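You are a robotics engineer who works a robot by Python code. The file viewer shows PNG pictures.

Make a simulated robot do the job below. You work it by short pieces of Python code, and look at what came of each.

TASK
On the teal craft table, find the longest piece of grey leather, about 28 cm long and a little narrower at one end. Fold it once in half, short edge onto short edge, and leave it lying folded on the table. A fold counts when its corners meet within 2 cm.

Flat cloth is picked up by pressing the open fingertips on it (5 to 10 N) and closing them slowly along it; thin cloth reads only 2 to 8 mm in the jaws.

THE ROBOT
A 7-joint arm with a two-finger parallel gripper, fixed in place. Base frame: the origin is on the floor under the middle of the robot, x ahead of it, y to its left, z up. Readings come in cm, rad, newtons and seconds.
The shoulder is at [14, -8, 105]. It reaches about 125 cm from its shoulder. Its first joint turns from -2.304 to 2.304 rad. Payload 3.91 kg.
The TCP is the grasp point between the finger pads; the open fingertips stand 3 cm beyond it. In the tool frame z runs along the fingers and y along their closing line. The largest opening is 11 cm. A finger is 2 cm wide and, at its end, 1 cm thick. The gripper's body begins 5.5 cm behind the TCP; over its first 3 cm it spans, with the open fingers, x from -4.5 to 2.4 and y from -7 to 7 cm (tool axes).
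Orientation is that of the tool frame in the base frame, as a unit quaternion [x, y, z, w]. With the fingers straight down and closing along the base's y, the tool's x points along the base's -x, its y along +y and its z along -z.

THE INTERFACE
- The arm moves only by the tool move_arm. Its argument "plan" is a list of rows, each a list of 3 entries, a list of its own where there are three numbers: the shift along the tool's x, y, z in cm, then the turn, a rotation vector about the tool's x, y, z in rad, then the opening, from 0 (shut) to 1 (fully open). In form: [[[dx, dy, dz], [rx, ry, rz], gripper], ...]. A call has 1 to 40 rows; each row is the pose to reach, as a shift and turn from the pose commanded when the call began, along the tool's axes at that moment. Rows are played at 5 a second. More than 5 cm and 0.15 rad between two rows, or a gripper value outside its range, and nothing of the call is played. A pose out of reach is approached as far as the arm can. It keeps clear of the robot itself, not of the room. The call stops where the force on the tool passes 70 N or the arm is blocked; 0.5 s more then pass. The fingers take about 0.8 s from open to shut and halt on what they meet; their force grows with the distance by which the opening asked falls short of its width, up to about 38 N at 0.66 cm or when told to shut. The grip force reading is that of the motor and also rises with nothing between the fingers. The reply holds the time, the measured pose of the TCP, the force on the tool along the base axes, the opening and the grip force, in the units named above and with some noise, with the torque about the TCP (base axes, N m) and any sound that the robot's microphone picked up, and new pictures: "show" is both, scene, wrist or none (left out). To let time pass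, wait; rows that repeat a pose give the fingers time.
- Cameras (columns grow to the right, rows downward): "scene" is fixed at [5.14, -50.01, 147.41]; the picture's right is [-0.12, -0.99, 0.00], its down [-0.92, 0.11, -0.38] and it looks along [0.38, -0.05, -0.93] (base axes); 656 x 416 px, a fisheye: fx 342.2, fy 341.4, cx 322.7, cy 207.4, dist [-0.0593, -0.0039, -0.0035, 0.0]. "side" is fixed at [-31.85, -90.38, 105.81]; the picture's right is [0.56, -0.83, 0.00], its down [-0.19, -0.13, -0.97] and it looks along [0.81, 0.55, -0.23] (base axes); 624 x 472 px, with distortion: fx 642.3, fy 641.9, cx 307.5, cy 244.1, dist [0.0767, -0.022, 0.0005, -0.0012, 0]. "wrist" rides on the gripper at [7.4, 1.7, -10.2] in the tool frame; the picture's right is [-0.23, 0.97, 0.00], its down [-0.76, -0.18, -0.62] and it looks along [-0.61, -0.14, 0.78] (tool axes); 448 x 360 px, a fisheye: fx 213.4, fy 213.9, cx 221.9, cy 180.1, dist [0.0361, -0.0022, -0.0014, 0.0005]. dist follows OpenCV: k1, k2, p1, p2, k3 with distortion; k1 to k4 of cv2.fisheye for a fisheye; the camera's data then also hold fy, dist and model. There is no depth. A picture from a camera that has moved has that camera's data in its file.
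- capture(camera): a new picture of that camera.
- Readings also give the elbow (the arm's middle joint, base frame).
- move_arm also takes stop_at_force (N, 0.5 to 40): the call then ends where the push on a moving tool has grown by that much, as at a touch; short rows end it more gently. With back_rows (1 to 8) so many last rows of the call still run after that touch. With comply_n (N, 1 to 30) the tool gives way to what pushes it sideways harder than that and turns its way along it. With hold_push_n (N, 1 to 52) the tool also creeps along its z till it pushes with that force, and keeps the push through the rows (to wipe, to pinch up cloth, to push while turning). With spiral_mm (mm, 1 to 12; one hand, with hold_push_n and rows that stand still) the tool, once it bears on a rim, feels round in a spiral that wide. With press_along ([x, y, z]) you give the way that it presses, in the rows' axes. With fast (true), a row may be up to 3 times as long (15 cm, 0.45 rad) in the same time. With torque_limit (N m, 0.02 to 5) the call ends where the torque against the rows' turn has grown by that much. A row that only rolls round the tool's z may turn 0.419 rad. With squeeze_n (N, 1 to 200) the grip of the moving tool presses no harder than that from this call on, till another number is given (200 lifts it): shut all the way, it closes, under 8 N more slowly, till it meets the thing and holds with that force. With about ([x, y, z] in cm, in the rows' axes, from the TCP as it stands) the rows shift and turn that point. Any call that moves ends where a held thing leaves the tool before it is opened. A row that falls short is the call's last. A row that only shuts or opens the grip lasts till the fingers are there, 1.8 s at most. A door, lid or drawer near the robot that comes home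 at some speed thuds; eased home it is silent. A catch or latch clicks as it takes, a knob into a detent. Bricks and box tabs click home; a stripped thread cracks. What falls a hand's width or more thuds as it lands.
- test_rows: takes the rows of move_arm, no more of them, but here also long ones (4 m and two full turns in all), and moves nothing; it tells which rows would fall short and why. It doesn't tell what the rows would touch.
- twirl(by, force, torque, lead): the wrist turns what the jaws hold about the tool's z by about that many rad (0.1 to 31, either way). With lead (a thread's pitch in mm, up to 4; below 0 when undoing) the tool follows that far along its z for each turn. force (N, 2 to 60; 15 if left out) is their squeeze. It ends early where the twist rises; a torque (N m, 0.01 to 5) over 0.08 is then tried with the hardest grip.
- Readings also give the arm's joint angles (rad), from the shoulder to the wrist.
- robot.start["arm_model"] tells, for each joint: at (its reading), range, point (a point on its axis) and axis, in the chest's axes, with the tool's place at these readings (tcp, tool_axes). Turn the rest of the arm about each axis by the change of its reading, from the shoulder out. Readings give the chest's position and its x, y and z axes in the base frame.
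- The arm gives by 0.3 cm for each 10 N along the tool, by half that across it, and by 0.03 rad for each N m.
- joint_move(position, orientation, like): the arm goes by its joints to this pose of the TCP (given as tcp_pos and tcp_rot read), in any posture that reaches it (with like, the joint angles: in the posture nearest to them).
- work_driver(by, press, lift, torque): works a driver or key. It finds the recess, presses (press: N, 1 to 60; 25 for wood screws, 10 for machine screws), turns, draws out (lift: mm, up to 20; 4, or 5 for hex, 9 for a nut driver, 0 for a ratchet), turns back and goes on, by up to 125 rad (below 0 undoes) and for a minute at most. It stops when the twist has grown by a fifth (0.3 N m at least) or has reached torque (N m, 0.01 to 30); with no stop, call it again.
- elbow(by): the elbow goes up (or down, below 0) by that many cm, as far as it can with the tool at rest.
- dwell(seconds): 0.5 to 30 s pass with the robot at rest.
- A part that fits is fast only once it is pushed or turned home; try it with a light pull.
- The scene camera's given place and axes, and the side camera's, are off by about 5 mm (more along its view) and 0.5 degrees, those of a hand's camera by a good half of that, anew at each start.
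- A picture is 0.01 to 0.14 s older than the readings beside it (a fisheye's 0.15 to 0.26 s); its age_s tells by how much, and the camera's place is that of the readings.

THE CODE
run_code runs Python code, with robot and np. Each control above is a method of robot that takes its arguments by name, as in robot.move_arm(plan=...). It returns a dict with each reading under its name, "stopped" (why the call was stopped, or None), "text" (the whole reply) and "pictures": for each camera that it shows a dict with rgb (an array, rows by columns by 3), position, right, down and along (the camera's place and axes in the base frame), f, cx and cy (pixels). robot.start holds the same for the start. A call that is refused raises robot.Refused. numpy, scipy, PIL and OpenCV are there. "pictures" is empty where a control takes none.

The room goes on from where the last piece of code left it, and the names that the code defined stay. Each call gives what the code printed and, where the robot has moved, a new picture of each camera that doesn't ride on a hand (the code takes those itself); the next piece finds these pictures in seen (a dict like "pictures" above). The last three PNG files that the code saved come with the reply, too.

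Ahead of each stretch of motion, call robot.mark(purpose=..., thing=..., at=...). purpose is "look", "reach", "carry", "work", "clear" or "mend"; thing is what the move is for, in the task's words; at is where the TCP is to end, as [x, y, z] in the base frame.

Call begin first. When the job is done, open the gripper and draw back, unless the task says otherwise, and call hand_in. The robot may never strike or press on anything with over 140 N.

Request:
begin()

```text
The code runs in /workdir/runs/start0.
time_s: 0.0
tcp_pos: [64.32, -2.22, 101.93]
tcp_rot: [-0.001, 1.0, 0.0, 0.0]
contact_force: [0.3, 1.3, 1.0]
ft_torque: [0.02, -0.02, -0.01]
gripper_width: 11.01
gripper_force: 0.0
joint angles: [-0.079, 0.19, 0.038, 2.241, -0.012, 0.71, 0.126]
elbow: [28.29, -6.55, 157.25]
chest position: [14.02, 0.01, 104.93]
chest axes: [[1.0, -0.0002, -0.0001], [0.0002, 1.0, 0.0], [0.0001, 0.0, 1.0]]
at 0 s; pictures: scene, side
```

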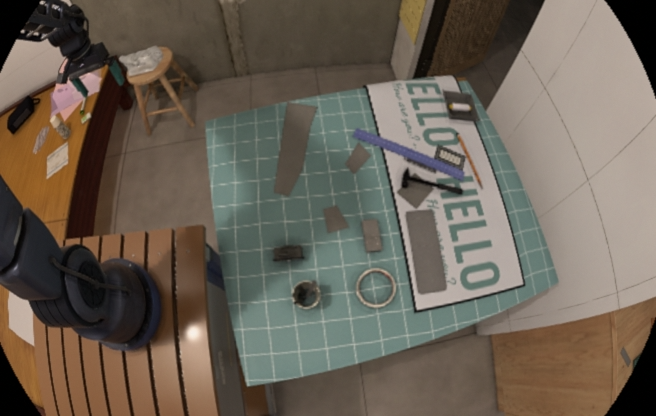

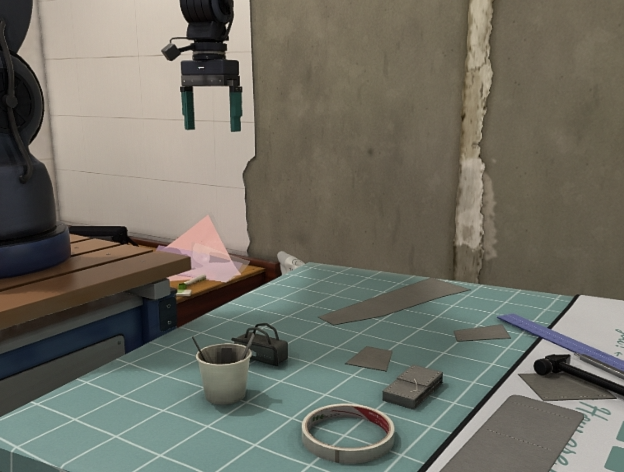

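```python
import numpy as np, cv2
from PIL import Image
print(robot.start.keys())
for k,v in robot.start.items():
    if k not in ('pictures','text'): print(k,v)
for n,p in robot.start['pictures'].items():
    print(n,{k:v for k,v in p.items() if k!='rgb'})
def avg(cam,n=8):
    ps=[robot.capture(camera=cam) for i in range(n)]
    p=ps[0]
    if 'pictures' in p: ps=[q['pictures'][cam] for q in ps]
    d=dict(ps[0]); d['rgb']=np.mean([q['rgb'].astype(float) for q in ps],0).round().astype(np.uint8)
    return d
S0=avg('scene'); D0=avg('side'); W0=avg('wrist')
print({k:v for k,v in W0.items() if k!='rgb'})
def crop(p,box,s,name):
    im=Image.fromarray(p['rgb']).crop(box); im=im.resize((im.width*s,im.height*s),Image.BICUBIC); im.save(name)
crop(S0,(190,60,570,400),3,'a.png'); crop(D0,(270,240,624,472),4,'b.png'); crop(W0,(0,0,448,360),2,'c.png')
```

```text
dict_keys(['stopped', 'text', 'time_s', 'tcp_pos', 'tcp_rot', 'contact_force', 'ft_torque', 'gripper_width', 'gripper_force', 'joint angles', 'elbow', 'chest position', 'chest axes', 'pictures', 'arm_model'])
stopped None
time_s 0.0
tcp_pos [64.32, -2.22, 101.93]
tcp_rot [-0.001, 1.0, 0.0, 0.0]
contact_force [0.3, 1.3, 1.0]
ft_torque [0.02, -0.02, -0.01]
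gripper_width 11.01
gripper_force 0.0
joint angles [-0.079, 0.19, 0.038, 2.241, -0.012, 0.71, 0.126]
elbow [28.29, -6.55, 157.25]
chest position [14.02, 0.01, 104.93]
chest axes [[1.0, -0.0002, -0.0001], [0.0002, 1.0, 0.0], [0.0001, 0.0, 1.0]]
arm_model {'at': [-0.07889, 0.18989, 0.03805, 2.2403, -0.01152, 0.71105, 0.12531], 'range': [[-2.25147, 2.25147], [-1.46608, 2.05949], [-2.56563, 2.56563], [0.03491, 2.56563], [-2.86234, 2.86234], [-2.00713, 2.00713], [-3.00197, 3.00197]], 'point': [[0.0, -8.0, -16.98], [-0.01, -8.0, 0.02], [3.05, -7.76, 15.95], [14.51, -6.68, 52.29], [28.22, -5.01, 43.1], [50.21, -2.26, 17.39], [50.22, -2.26, 10.39]], 'axis': [[0.0001, 0.0, -1.0], [-0.0788, 0.9969, 0.0], [0.1881, 0.0149, 0.982], [-0.116, 0.9932, 0.0071], [0.648, 0.0811, -0.7573], [-0.1247, 0.9922, -0.0004], [0.0006, -0.0003, -1.0]], 'slides': [False, False, False, False, False, False, False], 'tcp': [50.23, -2.26, -3.11], 'tool_axes': [[-1.0, 0.0003, -0.0006], [0.0003, 1.0, -0.0003], [0.0006, -0.0003, -1.0]]}
scene {'position': array([  5.14, -50.01, 147.41]), 'right': array([-0.1233, -0.9924,  0.    ]), 'down': array([-0.9183,  0.1141, -0.3791]), 'along': array([ 0.3762, -0.0467, -0.9254]), 'f': 342.2, 'cx': 322.7, 'cy': 207.4, 'fy': 341.4, 'dist': array([-0.0593, -0.0039, -0.0035,  0.    ]), 'model': 'fisheye', 'age_s': 0.184}
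wrist {'position': array([ 56.93,  -0.56, 112.06]), 'right': array([2.274e-01, 9.738e-01, 5.000e-04]), 'down': array([ 0.7607, -0.178 ,  0.6242]), 'along': array([ 0.6079, -0.1416, -0.7812]), 'f': 213.4, 'cx': 221.9, 'cy': 180.1, 'fy': 213.9, 'dist': array([ 0.0361, -0.0022, -0.0014,  0.0005]), 'model': 'fisheye', 'age_s': 0.177}
side {'position': array([-31.85, -90.38, 105.81]), 'right': array([ 0.5622, -0.827 ,  0.    ]), 'down': array([-0.1865, -0.1268, -0.9742]), 'along': array([ 0.8057,  0.5477, -0.2255]), 'f': 642.3, 'cx': 307.5, 'cy': 244.1, 'fy': 641.9, 'dist': array([ 0.0767, -0.022 ,  0.0005, -0.0012,  0.    ]), 'model': 'radial', 'age_s': 0.082}
{'position': array([ 56.93,  -0.56, 112.06]), 'right': array([2.274e-01, 9.738e-01, 5.000e-04]), 'down': array([ 0.7607, -0.178 ,  0.6242]), 'along': array([ 0.6079, -0.1416, -0.7812]), 'f': 213.4, 'cx': 221.9, 'cy': 180.1, 'fy': 213.9, 'dist': array([ 0.0361, -0.0022, -0.0014,  0.0005]), 'model': 'fisheye', 'age_s': 0.177}
at 0 s; pictures: a.png, b.png, c.png
```

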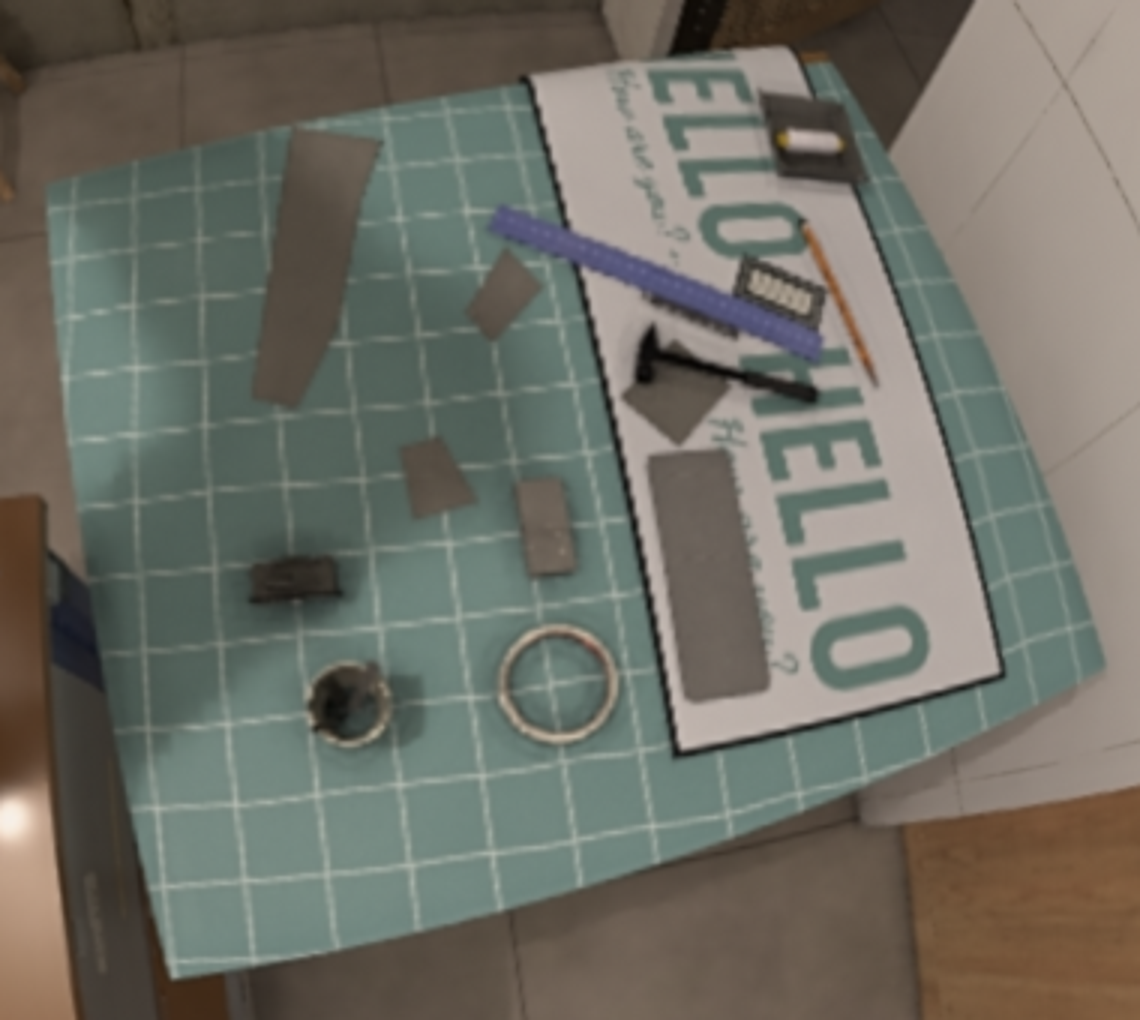

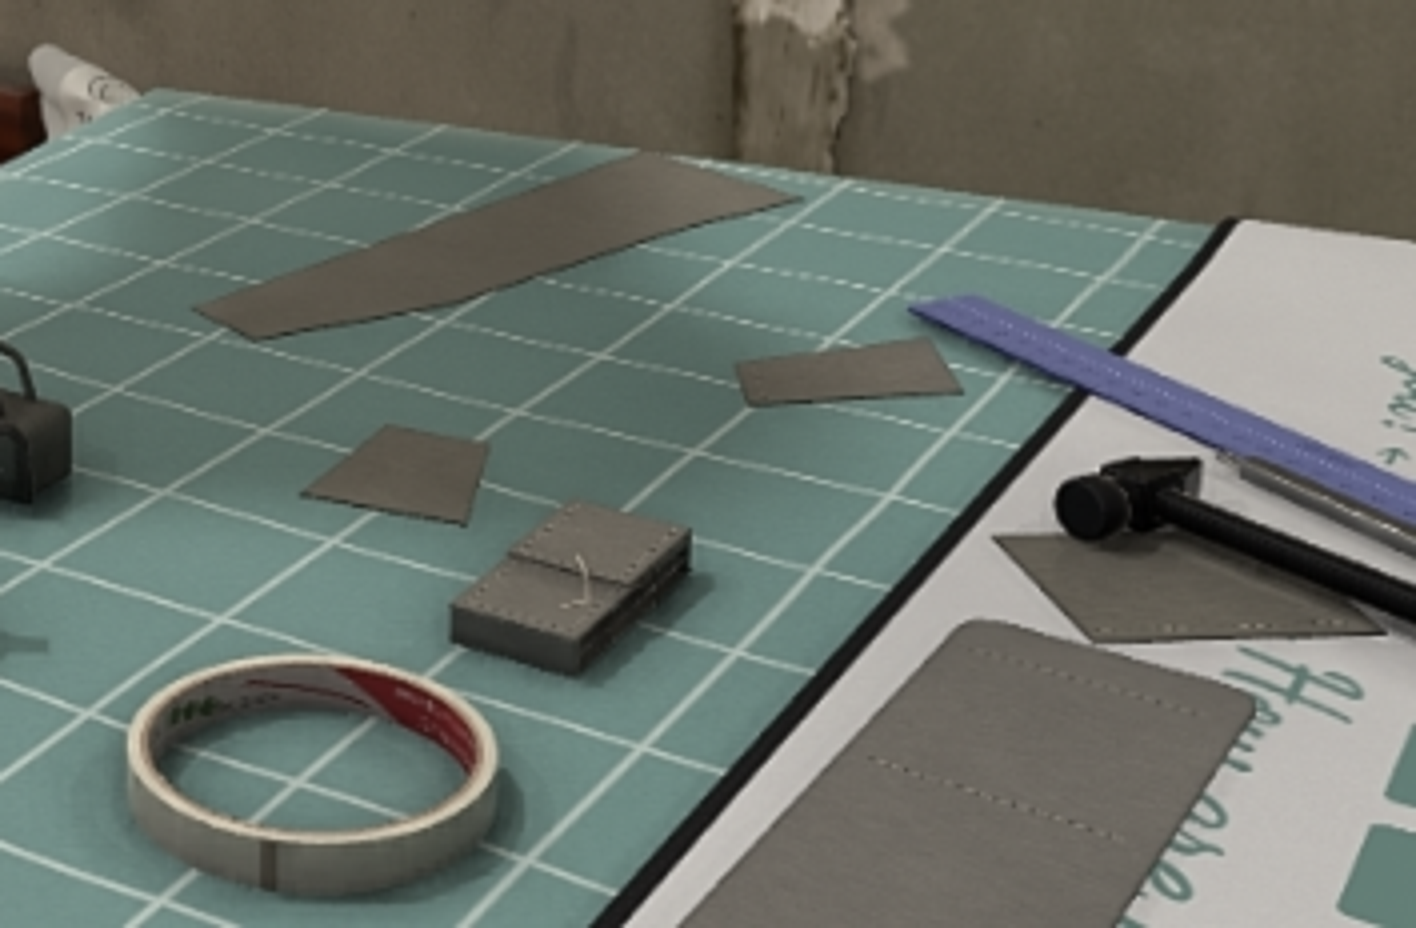

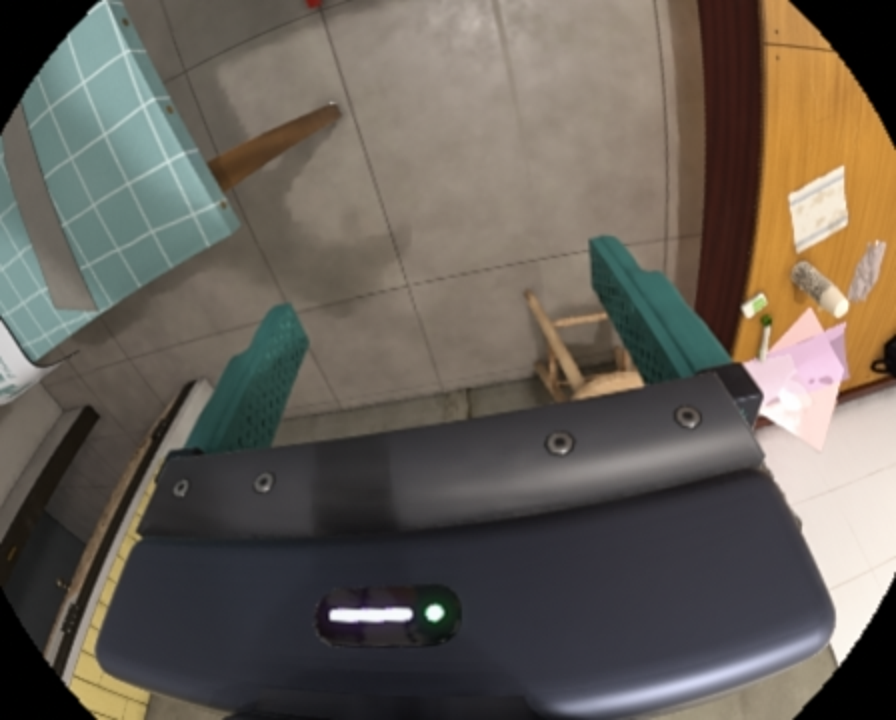

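```python
from scipy.spatial.transform import Rotation as Rot
def Km(p): return np.array([[p['f'],0,p['cx']],[0,p['fy'],p['cy']],[0,0,1.]])
def Rm(p): return np.array([p['right'],p['down'],p['along']],float)
def ray(p,uv):
    uv=np.array(uv,float).reshape(-1,1,2)
    if p['model']=='fisheye':
        xy=((uv[:,0]-[p['cx'],p['cy']])/[p['f'],p['fy']]); td=np.linalg.norm(xy,axis=1); t=td.copy(); k=p['dist']
        for i in range(30): t=td/(1+k[0]*t**2+k[1]*t**4+k[2]*t**6+k[3]*t**8)
        d=np.c_[xy/np.maximum(td,1e-9)[:,None]*np.sin(t)[:,None],np.cos(t)]
    else:
        n=cv2.undistortPoints(uv,Km(p),np.array(p['dist']))[:,0]; d=np.c_[n,np.ones(len(n))]
    d=d@Rm(p); return d/np.linalg.norm(d,axis=1)[:,None]
def proj(p,P):
    c=(np.array(P,float).reshape(-1,3)-p['position'])@Rm(p).T
    if p['model']=='fisheye':
        r=np.linalg.norm(c[:,:2],axis=1); t=np.arctan2(r,c[:,2]); k=p['dist']
        td=t*(1+k[0]*t**2+k[1]*t**4+k[2]*t**6+k[3]*t**8)
        return c[:,:2]/np.maximum(r,1e-9)[:,None]*td[:,None]*[p['f'],p['fy']]+[p['cx'],p['cy']]
    return cv2.projectPoints(c,np.zeros(3),np.zeros(3),Km(p),np.array(p['dist']))[0][:,0]
def tri(obs):
    A=np.zeros((3,3));b=np.zeros(3);L=[]
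    for p,uv in obs:
        d=ray(p,uv)[0];M=np.eye(3)-np.outer(d,d);A+=M;b+=M@p['position'];L.append((M,p['position']))
    X=np.linalg.solve(A,b);return X,[round(float(np.linalg.norm(M@(X-o))),2) for M,o in L]
def onz(p,uv,z):
    d=ray(p,uv);return p['position']+d*((z-p['position'][2])/d[:,2])[:,None]
s=lambda x,y:(190+(x+.5)/3-.5,60+(y+.5)/3-.5)
d=lambda x,y:(270+(x+.5)/4-.5,240+(y+.5)/4-.5)
w=lambda x,y:((x+.5)/2-.5,(y+.5)/2-.5)
pts={'nearL':(s(251,398),d(192,309),None),'nearR':(s(296,409),d(255,341),None),'farL':(s(293,127),d(645,151),w(97,310)),'farR':(s(383,141),d(803,201),w(55,308)),
'tabcorner':(s(47,186),d(155,88),w(239,228)),'sc1':(s(400,445),d(386,424),None),'sc2':(s(478,503),d(466,525),None),'sc3':(s(415,519),d(300,494),None),'sc4':(s(542,287),d(963,393),None),'pat':(s(622,397),d(992,537),None)}
for k,(a,b,c) in pts.items():
    X,e=tri([(S0,a),(D0,b)]);print(k,X.round(2),e, tri([(S0,a),(D0,b),(W0,c)]) if c else '')
def ortho(p,z,x0,x1,y0,y1,res=0.05):
    xs=np.arange(x1,x0,-res);ys=np.arange(y1,y0,-res)
    Y,X=np.meshgrid(ys,xs);uv=proj(p,np.c_[X.ravel(),Y.ravel(),np.full(X.size,z)]).reshape(X.shape+(2,)).astype(np.float32)
    return cv2.remap(p['rgb'],uv[...,0],uv[...,1],cv2.INTER_CUBIC)
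```

```text
nearL [ 39.92 -42.91  75.27] [0.35, 0.35] 
nearR [ 38.57 -46.36  75.2 ] [0.36, 0.36] 
farL [ 66.82 -48.21  75.5 ] [0.39, 0.39] (array([ 67.72110104, -47.96767977,  74.96749854]), [0.58, 0.47, 0.26])
farR [ 64.06 -56.16  75.37] [0.38, 0.38] (array([ 64.99044063, -55.99591005,  74.83227204]), [0.61, 0.45, 0.3])
tabcorner [ 64.02 -24.97  75.5 ] [0.37, 0.37] (array([ 65.45390969, -23.9212392 ,  74.36289058]), [0.65, 0.85, 0.56])
sc1 [ 34.45 -53.88  75.31] [0.23, 0.23] 
sc2 [ 29.23 -59.21  75.19] [0.38, 0.38] 
sc3 [ 28.5  -54.29  75.21] [0.27, 0.27] 
sc4 [ 47.24 -67.55  75.16] [0.5, 0.5] 
pat [ 36.32 -71.84  75.47] [0.32, 0.32]
at 0 s; pictures: none, as the robot has not moved
```

```python
def og(p,z,x0,x1,y0,y1,res=0.05,step=5):
    im=ortho(p,z,x0,x1,y0,y1,res).copy()
    for x in range(int(np.ceil(x0/step))*step,int(x1)+1,step):
        r=int((x1-x)/res);cv2.line(im,(0,r),(12,r),(255,0,0),1);cv2.putText(im,str(x),(14,r+4),0,0.45,(255,255,0),1)
        for y in range(int(np.ceil(y0/step))*step,int(y1)+1,step):
            c=int((y1-y)/res);cv2.drawMarker(im,(c,r),(255,0,0),cv2.MARKER_CROSS,5)
    for y in range(int(np.ceil(y0/step))*step,int(y1)+1,step):
        c=int((y1-y)/res);cv2.putText(im,str(y),(c-12,14),0,0.45,(255,255,0),1)
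    return im
Image.fromarray(np.hstack([og(p,75,30,74,-64,-36) for p in (S0,D0,W0)])).save('a.png')
Image.fromarray(og(S0,75,-10,80,-115,-20,0.1,10)).save('b.png')
for k,(a,b,c) in pts.items(): print(k,onz(S0,a,75).round(2),onz(D0,b,75).round(2), onz(W0,c,75).round(2) if c else '')
```

```text
nearL [[ 39.81 -42.62  75.  ]] [[ 40.94 -42.64  75.  ]] 
nearR [[ 38.42 -46.08  75.  ]] [[ 39.43 -46.24  75.  ]] 
farL [[ 66.94 -47.88  75.  ]] [[ 69.1  -47.64  75.  ]] [[ 67.95 -47.82  75.  ]]
farR [[ 64.08 -55.86  75.  ]] [[ 65.87 -55.88  75.  ]] [[ 65.24 -55.69  75.  ]]
tabcorner [[ 64.15 -24.53  75.  ]] [[ 66.09 -24.    75.  ]] [[ 65.28 -22.89  75.  ]]
sc1 [[ 34.42 -53.71  75.  ]] [[ 35.39 -53.62  75.  ]] 
sc2 [[ 29.05 -58.92  75.  ]] [[ 30.02 -59.22  75.  ]] 
sc3 [[ 28.39 -54.08  75.  ]] [[ 29.2  -54.18  75.  ]] 
sc4 [[ 47.02 -67.13  75.  ]] [[ 48.4  -67.68  75.  ]] 
pat [[ 36.33 -71.68  75.  ]] [[ 37.81 -71.74  75.  ]]
at 0 s; pictures: a.png, b.png
```

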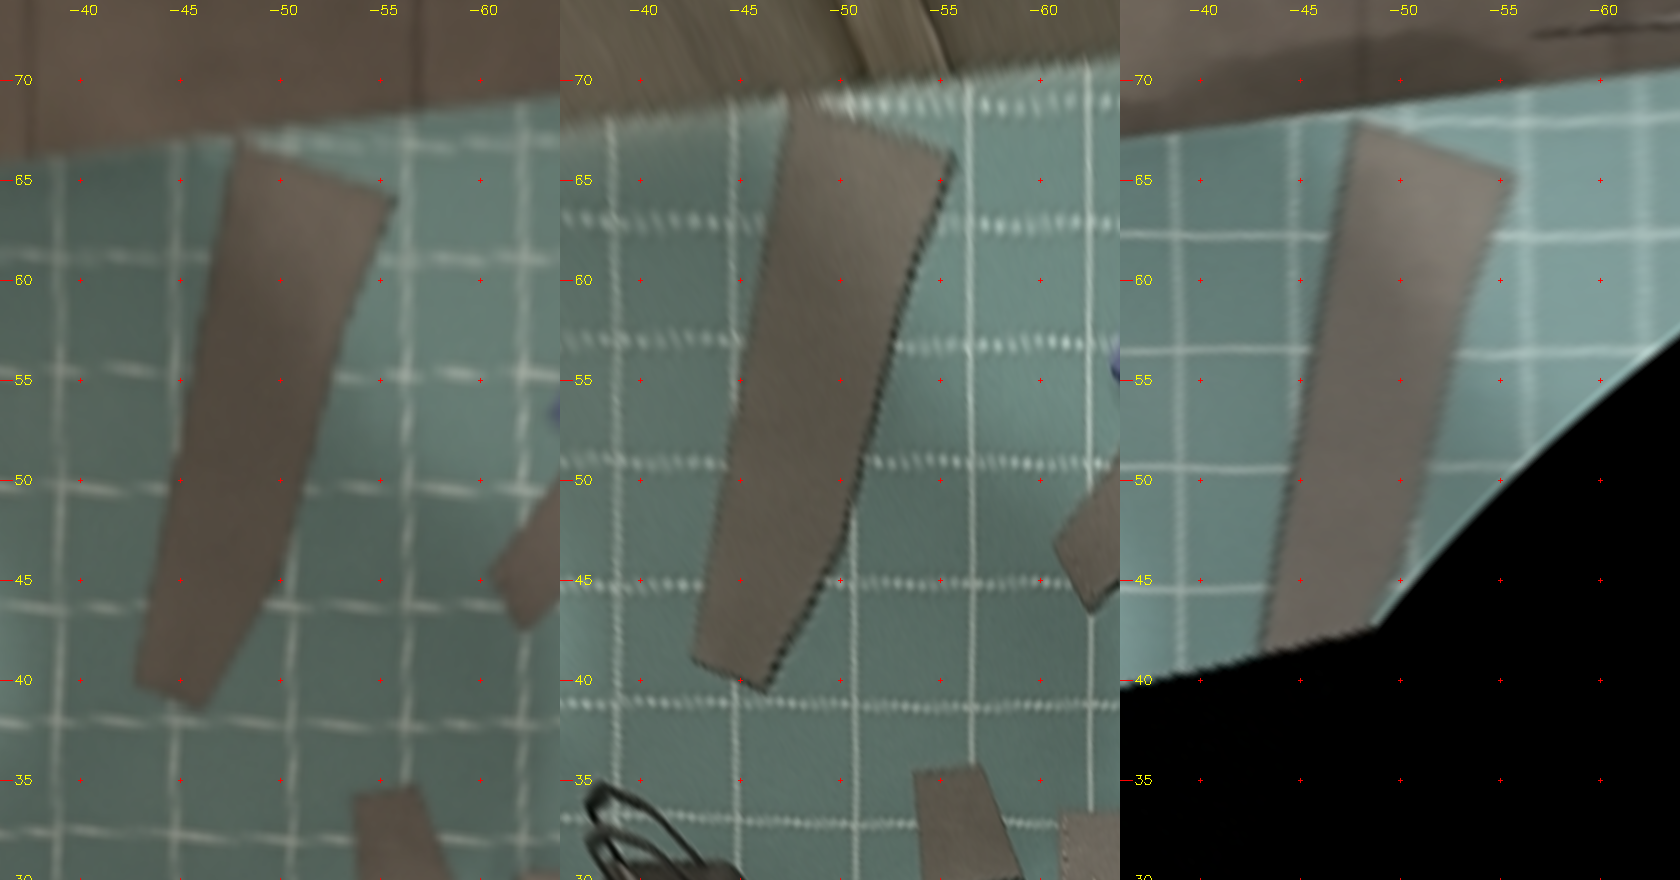

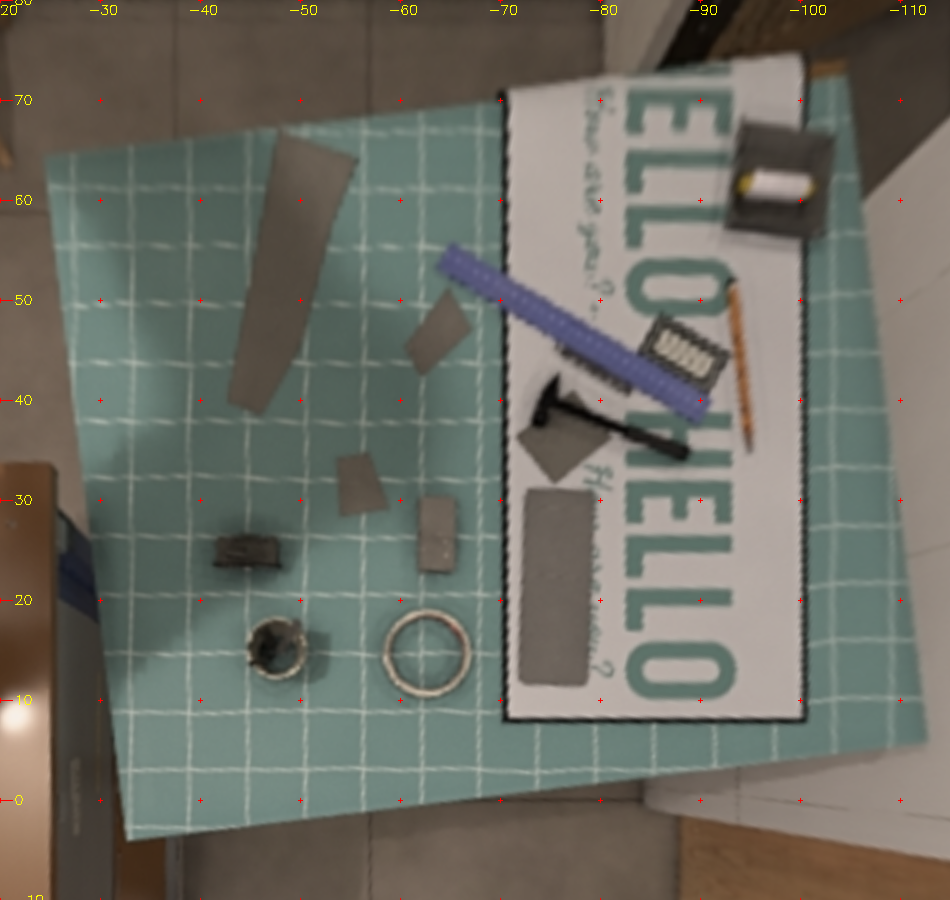

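```python
from scipy.spatial.transform import Slerp
last=robot.start
def Rtool(yaw_deg,tilt_deg=0):
    a=np.radians(yaw_deg); y=np.array([np.cos(a),np.sin(a),0]); z=np.array([0,0,-1.]); x=np.cross(y,z)
    R=Rot.from_matrix(np.c_[x,y,z])
    return Rot.from_rotvec(x*np.radians(tilt_deg))*R   # +tilt: fingers point back along -y
cmdP=np.array(last['tcp_pos'],float); cmdR=Rot.from_quat(last['tcp_rot'])
def rows_for(poses):
    return [[cmdR.inv().apply(np.array(P)-cmdP).round(3).tolist(),(cmdR.inv()*R).as_rotvec().round(4).tolist(),float(np.clip(g,0,1))] for P,R,g in poses]
def go(poses,**kw):
    global last,cmdP,cmdR
    last=robot.move_arm(plan=rows_for(poses),**kw)
    if last['stopped'] or 'hold_push_n' in kw:
        cmdP=np.array(last['tcp_pos'],float); cmdR=poses[-1][1] if (Rot.from_quat(last['tcp_rot']).inv()*poses[-1][1]).magnitude()<0.03 else Rot.from_quat(last['tcp_rot'])
    else: cmdP=np.array(poses[-1][0],float); cmdR=poses[-1][1]
    print(last['text']); return last
sm=lambda t:t*t*(3-2*t)
def line(P1,R1,g0,g1,n,P0=None,R0=None):
    P0=cmdP if P0 is None else P0; R0=cmdR if R0 is None else R0
    sl=Slerp([0,1],Rot.concatenate([R0,R1]))
    return [(P0+(np.array(P1)-P0)*sm(t),sl(sm(t)),g0+(g1-g0)*sm(t)) for t in np.arange(1,n+1)/n]
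R1=Rtool(-15.4); print(R1.as_matrix().round(2), Rtool(-15.4,40).as_matrix().round(2))
P1=np.array([43.3,-45.2,87.])
poses=line(P1,R1,1,4.2/11,20)
poses=[(P+[0,0,4*np.sin(np.pi*sm((i+1)/20))],R,g) for i,(P,R,g) in enumerate(poses)]
print(robot.test_rows(plan=rows_for(poses))['text'])
t=robot.test_rows(plan=rows_for([poses[9],poses[-1],([43.3,-45.2,78],R1,.4),([52,-48,90],Rtool(-15.4,20),0),([65,-51,78],Rtool(-15.4,45),0)])); print(t['text'])
```

```text
[[ 0.27  0.96  0.  ]
 [ 0.96 -0.27  0.  ]
 [ 0.    0.   -1.  ]] [[ 0.27  0.74 -0.62]
 [ 0.96 -0.2   0.17]
 [-0.   -0.64 -0.77]]
every row is in reach
every row is in reach
at 0 s; pictures: scene, side
```

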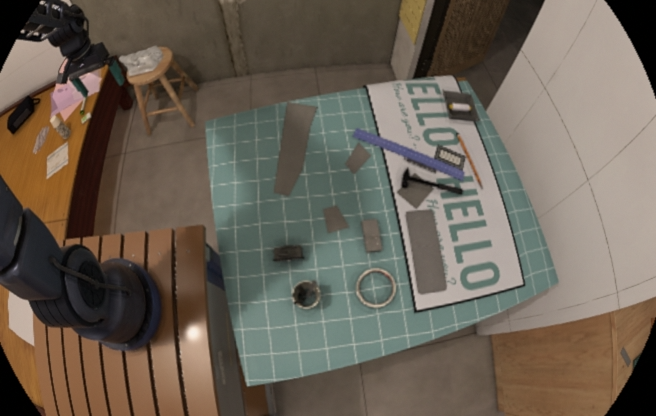

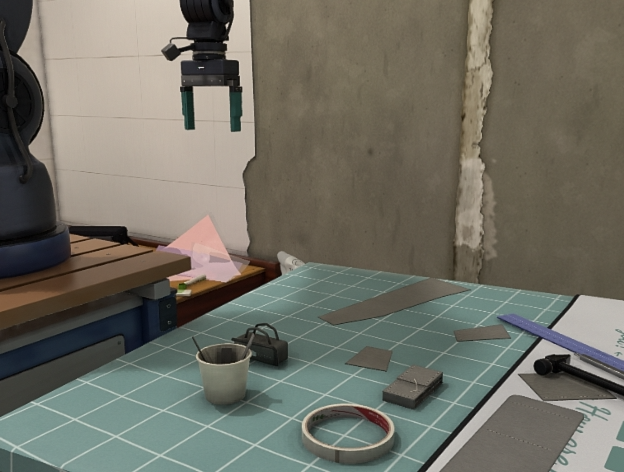

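```python
robot.mark(purpose="reach",thing="narrow end of the longest grey leather piece",at=[43.3,-45.2,78.1])
go(poses)
W1=avg('wrist'); S1=avg('scene'); D1=avg('side')
crop(W1,(0,0,448,360),3,'a.png')
Image.fromarray(np.hstack([og(p,75,30,74,-64,-36) for p in (S1,D1,W1)])).save('b.png')
```

```text
time_s: 4.6
tcp_pos: [43.18, -45.29, 86.94]
tcp_rot: [0.797, 0.604, -0.001, 0.002]
contact_force: [0.8, -0.4, -0.9]
ft_torque: [0.02, -0.01, -0.01]
gripper_width: 4.17
gripper_force: 0.2
joint angles: [0.567, 0.442, -0.38, 2.374, 0.436, 0.384, 0.524]
elbow: [35.7, -24.02, 152.01]
joints allow a turn about the tool's z of: [3.142, -5.061]
chest position: [14.02, 0.01, 104.93]
chest axes: [[1.0, -0.0002, -0.0001], [0.0002, 1.0, 0.0001], [0.0001, -0.0001, 1.0]]
at 5 s; pictures: scene, side, a.png, b.png
```

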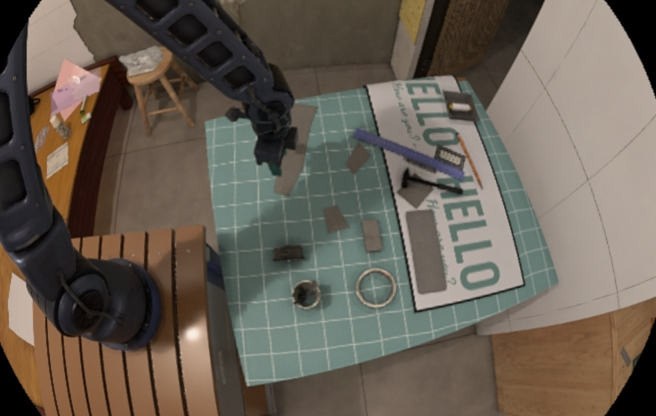

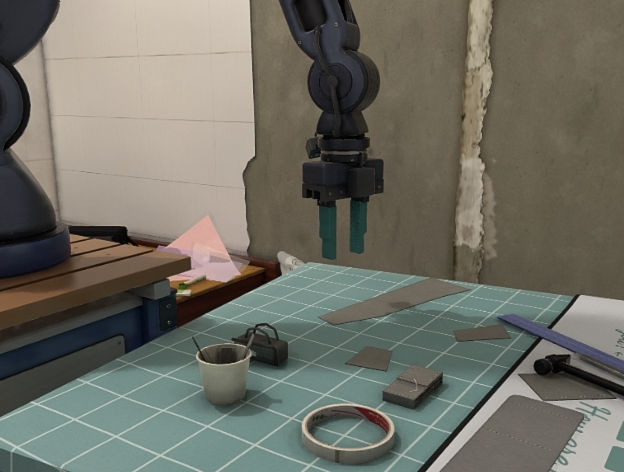

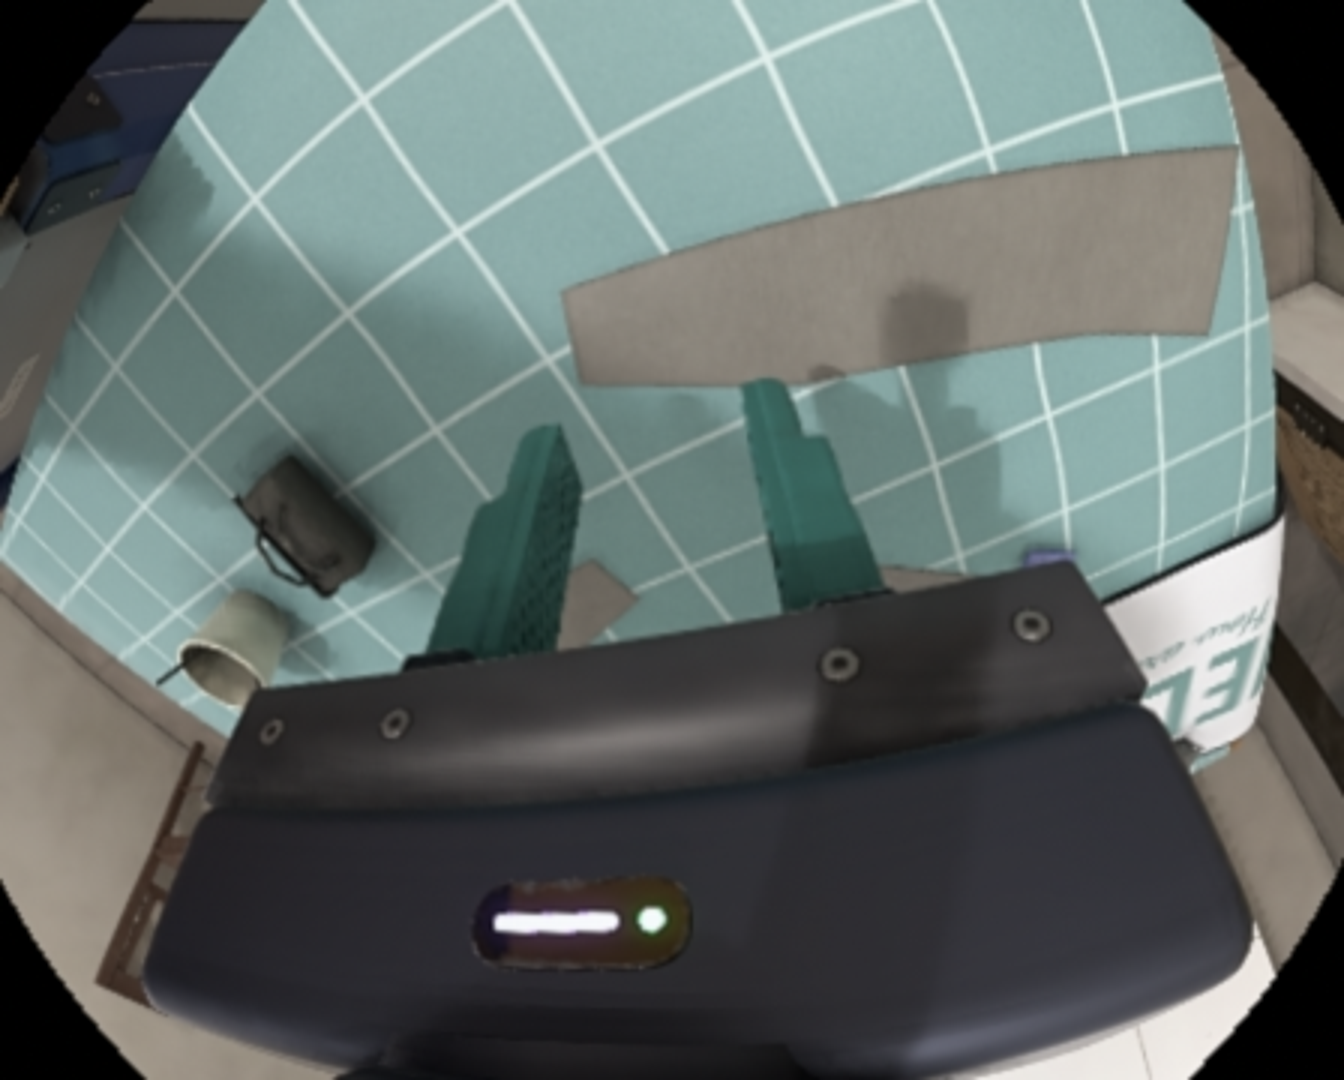

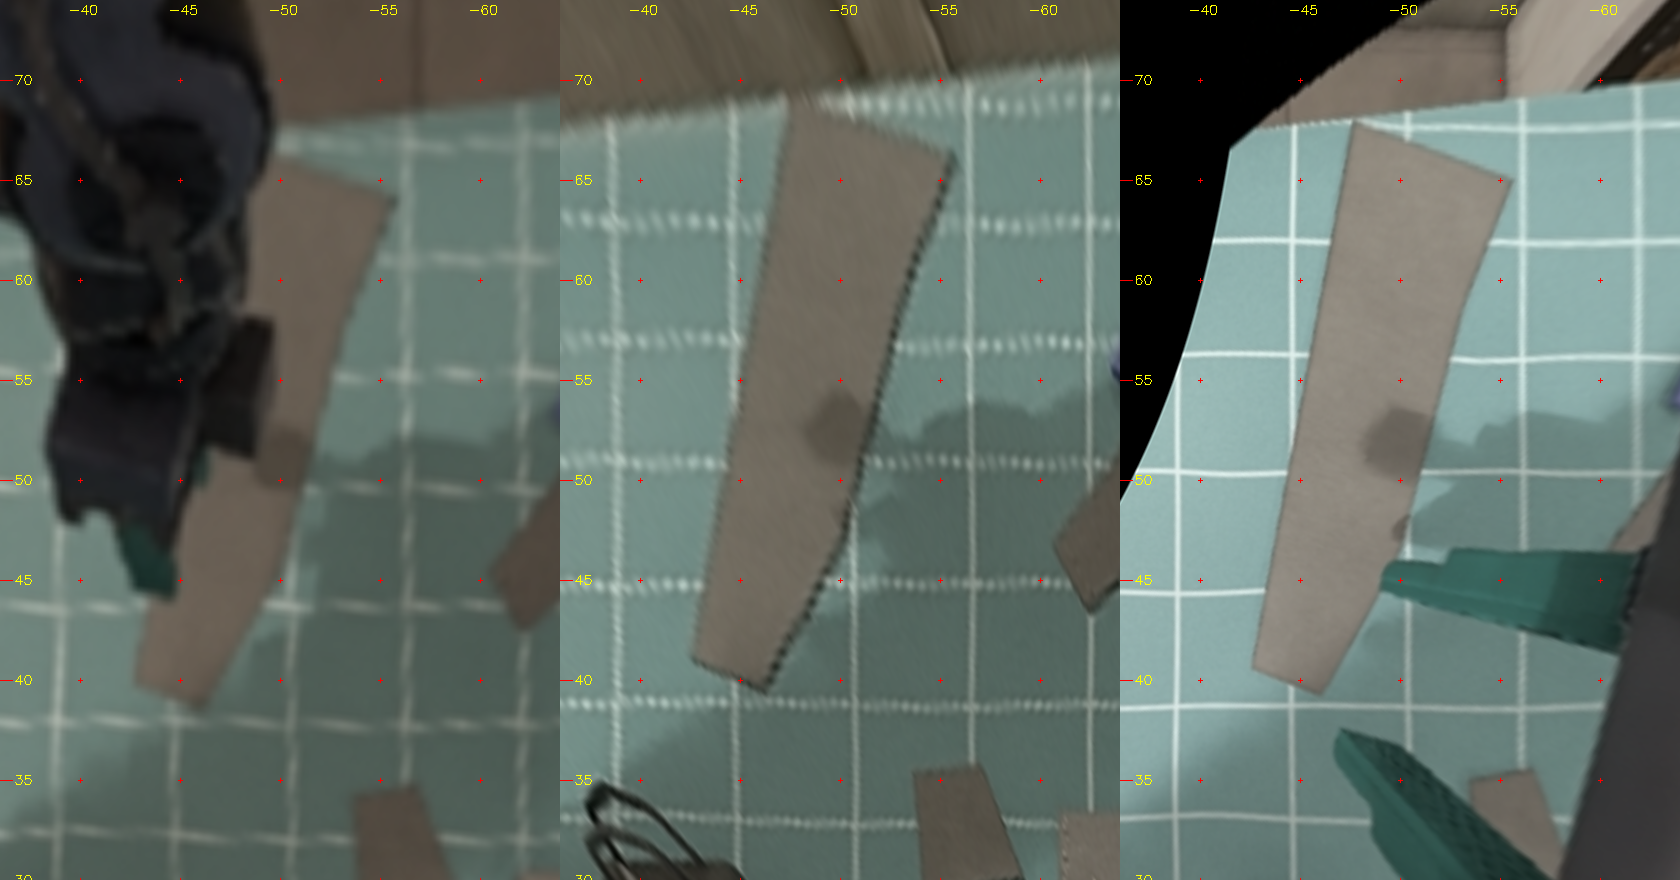

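```python
w3=lambda x,y:((x+.5)/3-.5,(y+.5)/3-.5)
C=onz(W1,[w3(561,292),w3(581,385),w3(1239,145),w3(1209,335)],75); print(C.round(2))
N0=C[:2].mean(0);F0=C[2:].mean(0);L=np.linalg.norm(F0-N0);u=(F0-N0)/L;v=np.array([-u[1],u[0],0]);yaw=np.degrees(np.arctan2(u[1],u[0]))
print(L,yaw,np.linalg.norm(C[0]-C[1]),np.linalg.norm(C[2]-C[3]))
Pp=N0+3.3*u; Pp[2]=78.8; print(Pp)
robot.mark(purpose="reach",thing="narrow end of the longest grey leather piece",at=[round(Pp[0],1),round(Pp[1],1),78.0])
go(line(Pp,Rtool(yaw),4.2/11,4.2/11,7))
W2=avg('wrist')
def show(p,name,pts=None,box=(0,0,448,360),s=3):
    im=np.array(Image.fromarray(p['rgb']).crop(box).resize(((box[2]-box[0])*s,(box[3]-box[1])*s),Image.BICUBIC))
    if pts is not None:
        for x,y in proj(p,pts): cv2.drawMarker(im,(int((x-box[0]+.5)*s),int((y-box[1]+.5)*s)),(255,0,0),cv2.MARKER_CROSS,9)
    Image.fromarray(im).save(name)
def tips():
    R=Rot.from_quat(last['tcp_rot']);h=last['gripper_width']/2
    return np.array(last['tcp_pos'])+R.apply([[a,b*h,3] for a in(-1,1) for b in(-1,1)])
show(W2,'a.png',np.vstack([tips(),C]))
```

```text
[[ 40.59 -42.6   75.  ]
 [ 39.25 -46.05  75.  ]
 [ 68.01 -47.65  75.  ]
 [ 65.11 -55.66  75.  ]]
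27.630873759477897 -15.385727989791265 3.6980797649785315 8.52088313532041
[ 43.1012781  -45.20206198  78.8       ]
time_s: 6.4
tcp_pos: [42.98, -45.29, 78.55]
tcp_rot: [0.797, 0.605, -0.001, 0.002]
contact_force: [-0.3, 0.2, 0.3]
ft_torque: [0.01, 0.02, 0.02]
gripper_width: 4.17
gripper_force: 0.0
joint angles: [0.735, 0.6, -0.194, 2.372, 0.56, 0.206, 0.4]
elbow: [38.57, -31.73, 147.23]
joints allow a turn about the tool's z of: [3.316, -5.061]
chest position: [14.01, 0.01, 104.93]
chest axes: [[1.0, -0.0002, 0.0], [0.0002, 1.0, 0.0001], [0.0, -0.0001, 1.0]]
at 6 s; pictures: scene, side, a.png
```

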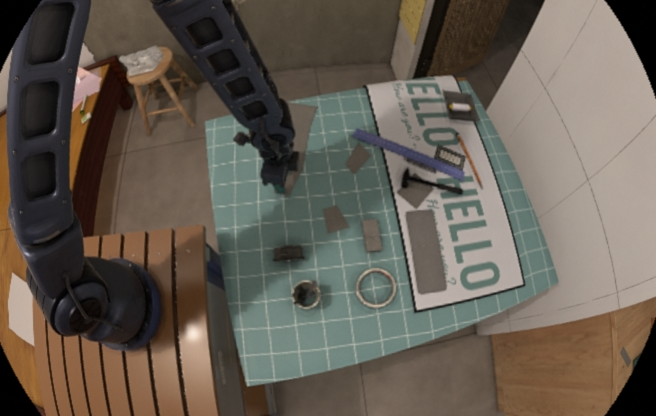

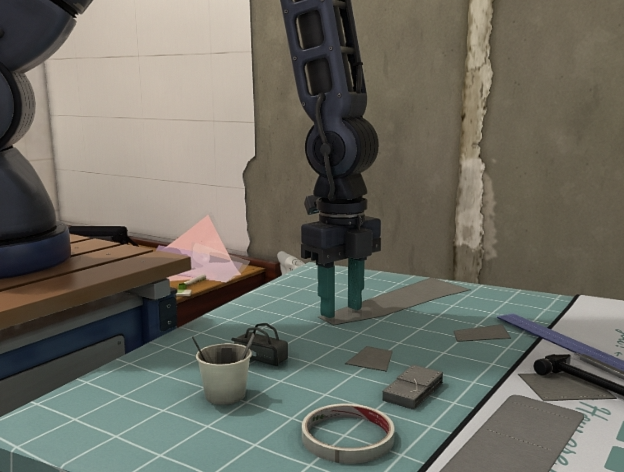

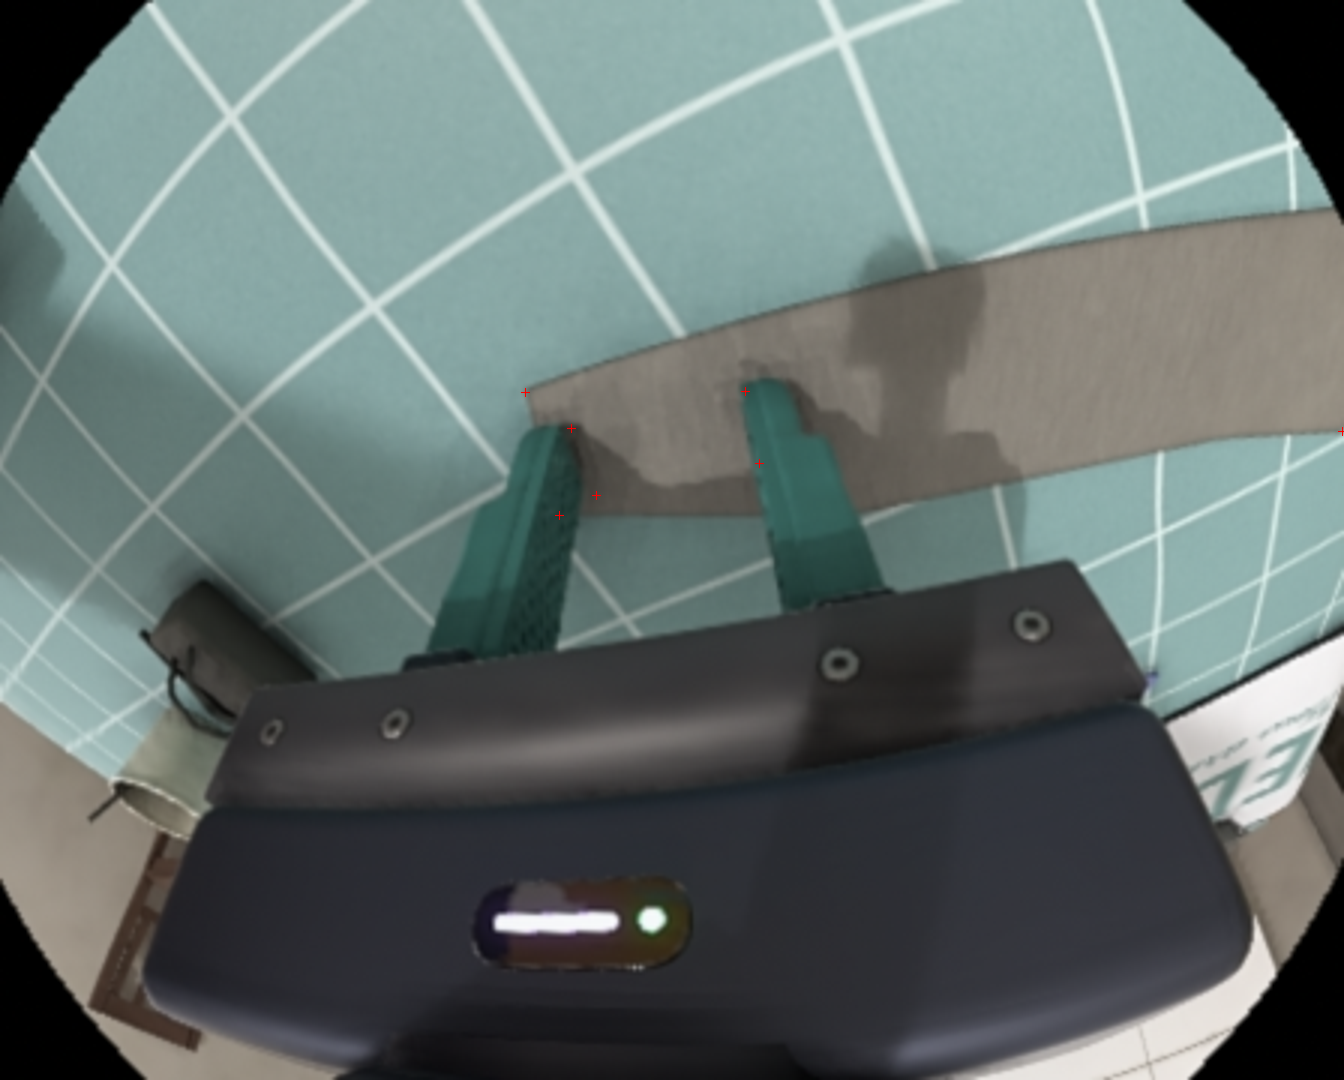

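```python
Pp=cmdP+0.3*u; R1=cmdR
robot.mark(purpose="work",thing="pinch up the narrow end of the grey leather",at=[round(Pp[0],1),round(Pp[1],1),78.0])
g0=4.2/11
poses=[(Pp,R1,g0)]*7+[(Pp,R1,g0*(1-i/12)) for i in range(1,13)]+[(Pp,R1,0)]*2
go(poses,hold_push_n=7)
W3=avg('wrist',4);D3=avg('side',4)
show(W3,'a.png',C);show(D3,'b.png',None,(280,230,500,350),5)
```

```text
time_s: 14.0
tcp_pos: [43.15, -45.39, 78.17]
tcp_rot: [0.797, 0.604, -0.001, 0.0]
contact_force: [0.5, -1.0, 0.7]
mean force: [-0.71, 0.12, 6.83]
ft_torque: [-0.03, -0.04, 0.0]
gripper_width: 0.02
gripper_force: 29.1
joint angles: [0.735, 0.613, -0.192, 2.363, 0.56, 0.206, 0.4]
elbow: [39.09, -32.17, 146.9]
joints allow a turn about the tool's z of: [3.316, -5.061]
chest position: [14.01, 0.01, 104.93]
chest axes: [[1.0, -0.0002, 0.0], [0.0002, 1.0, 0.0], [0.0, 0.0, 1.0]]
at 14 s; pictures: scene, side, a.png, b.png
```

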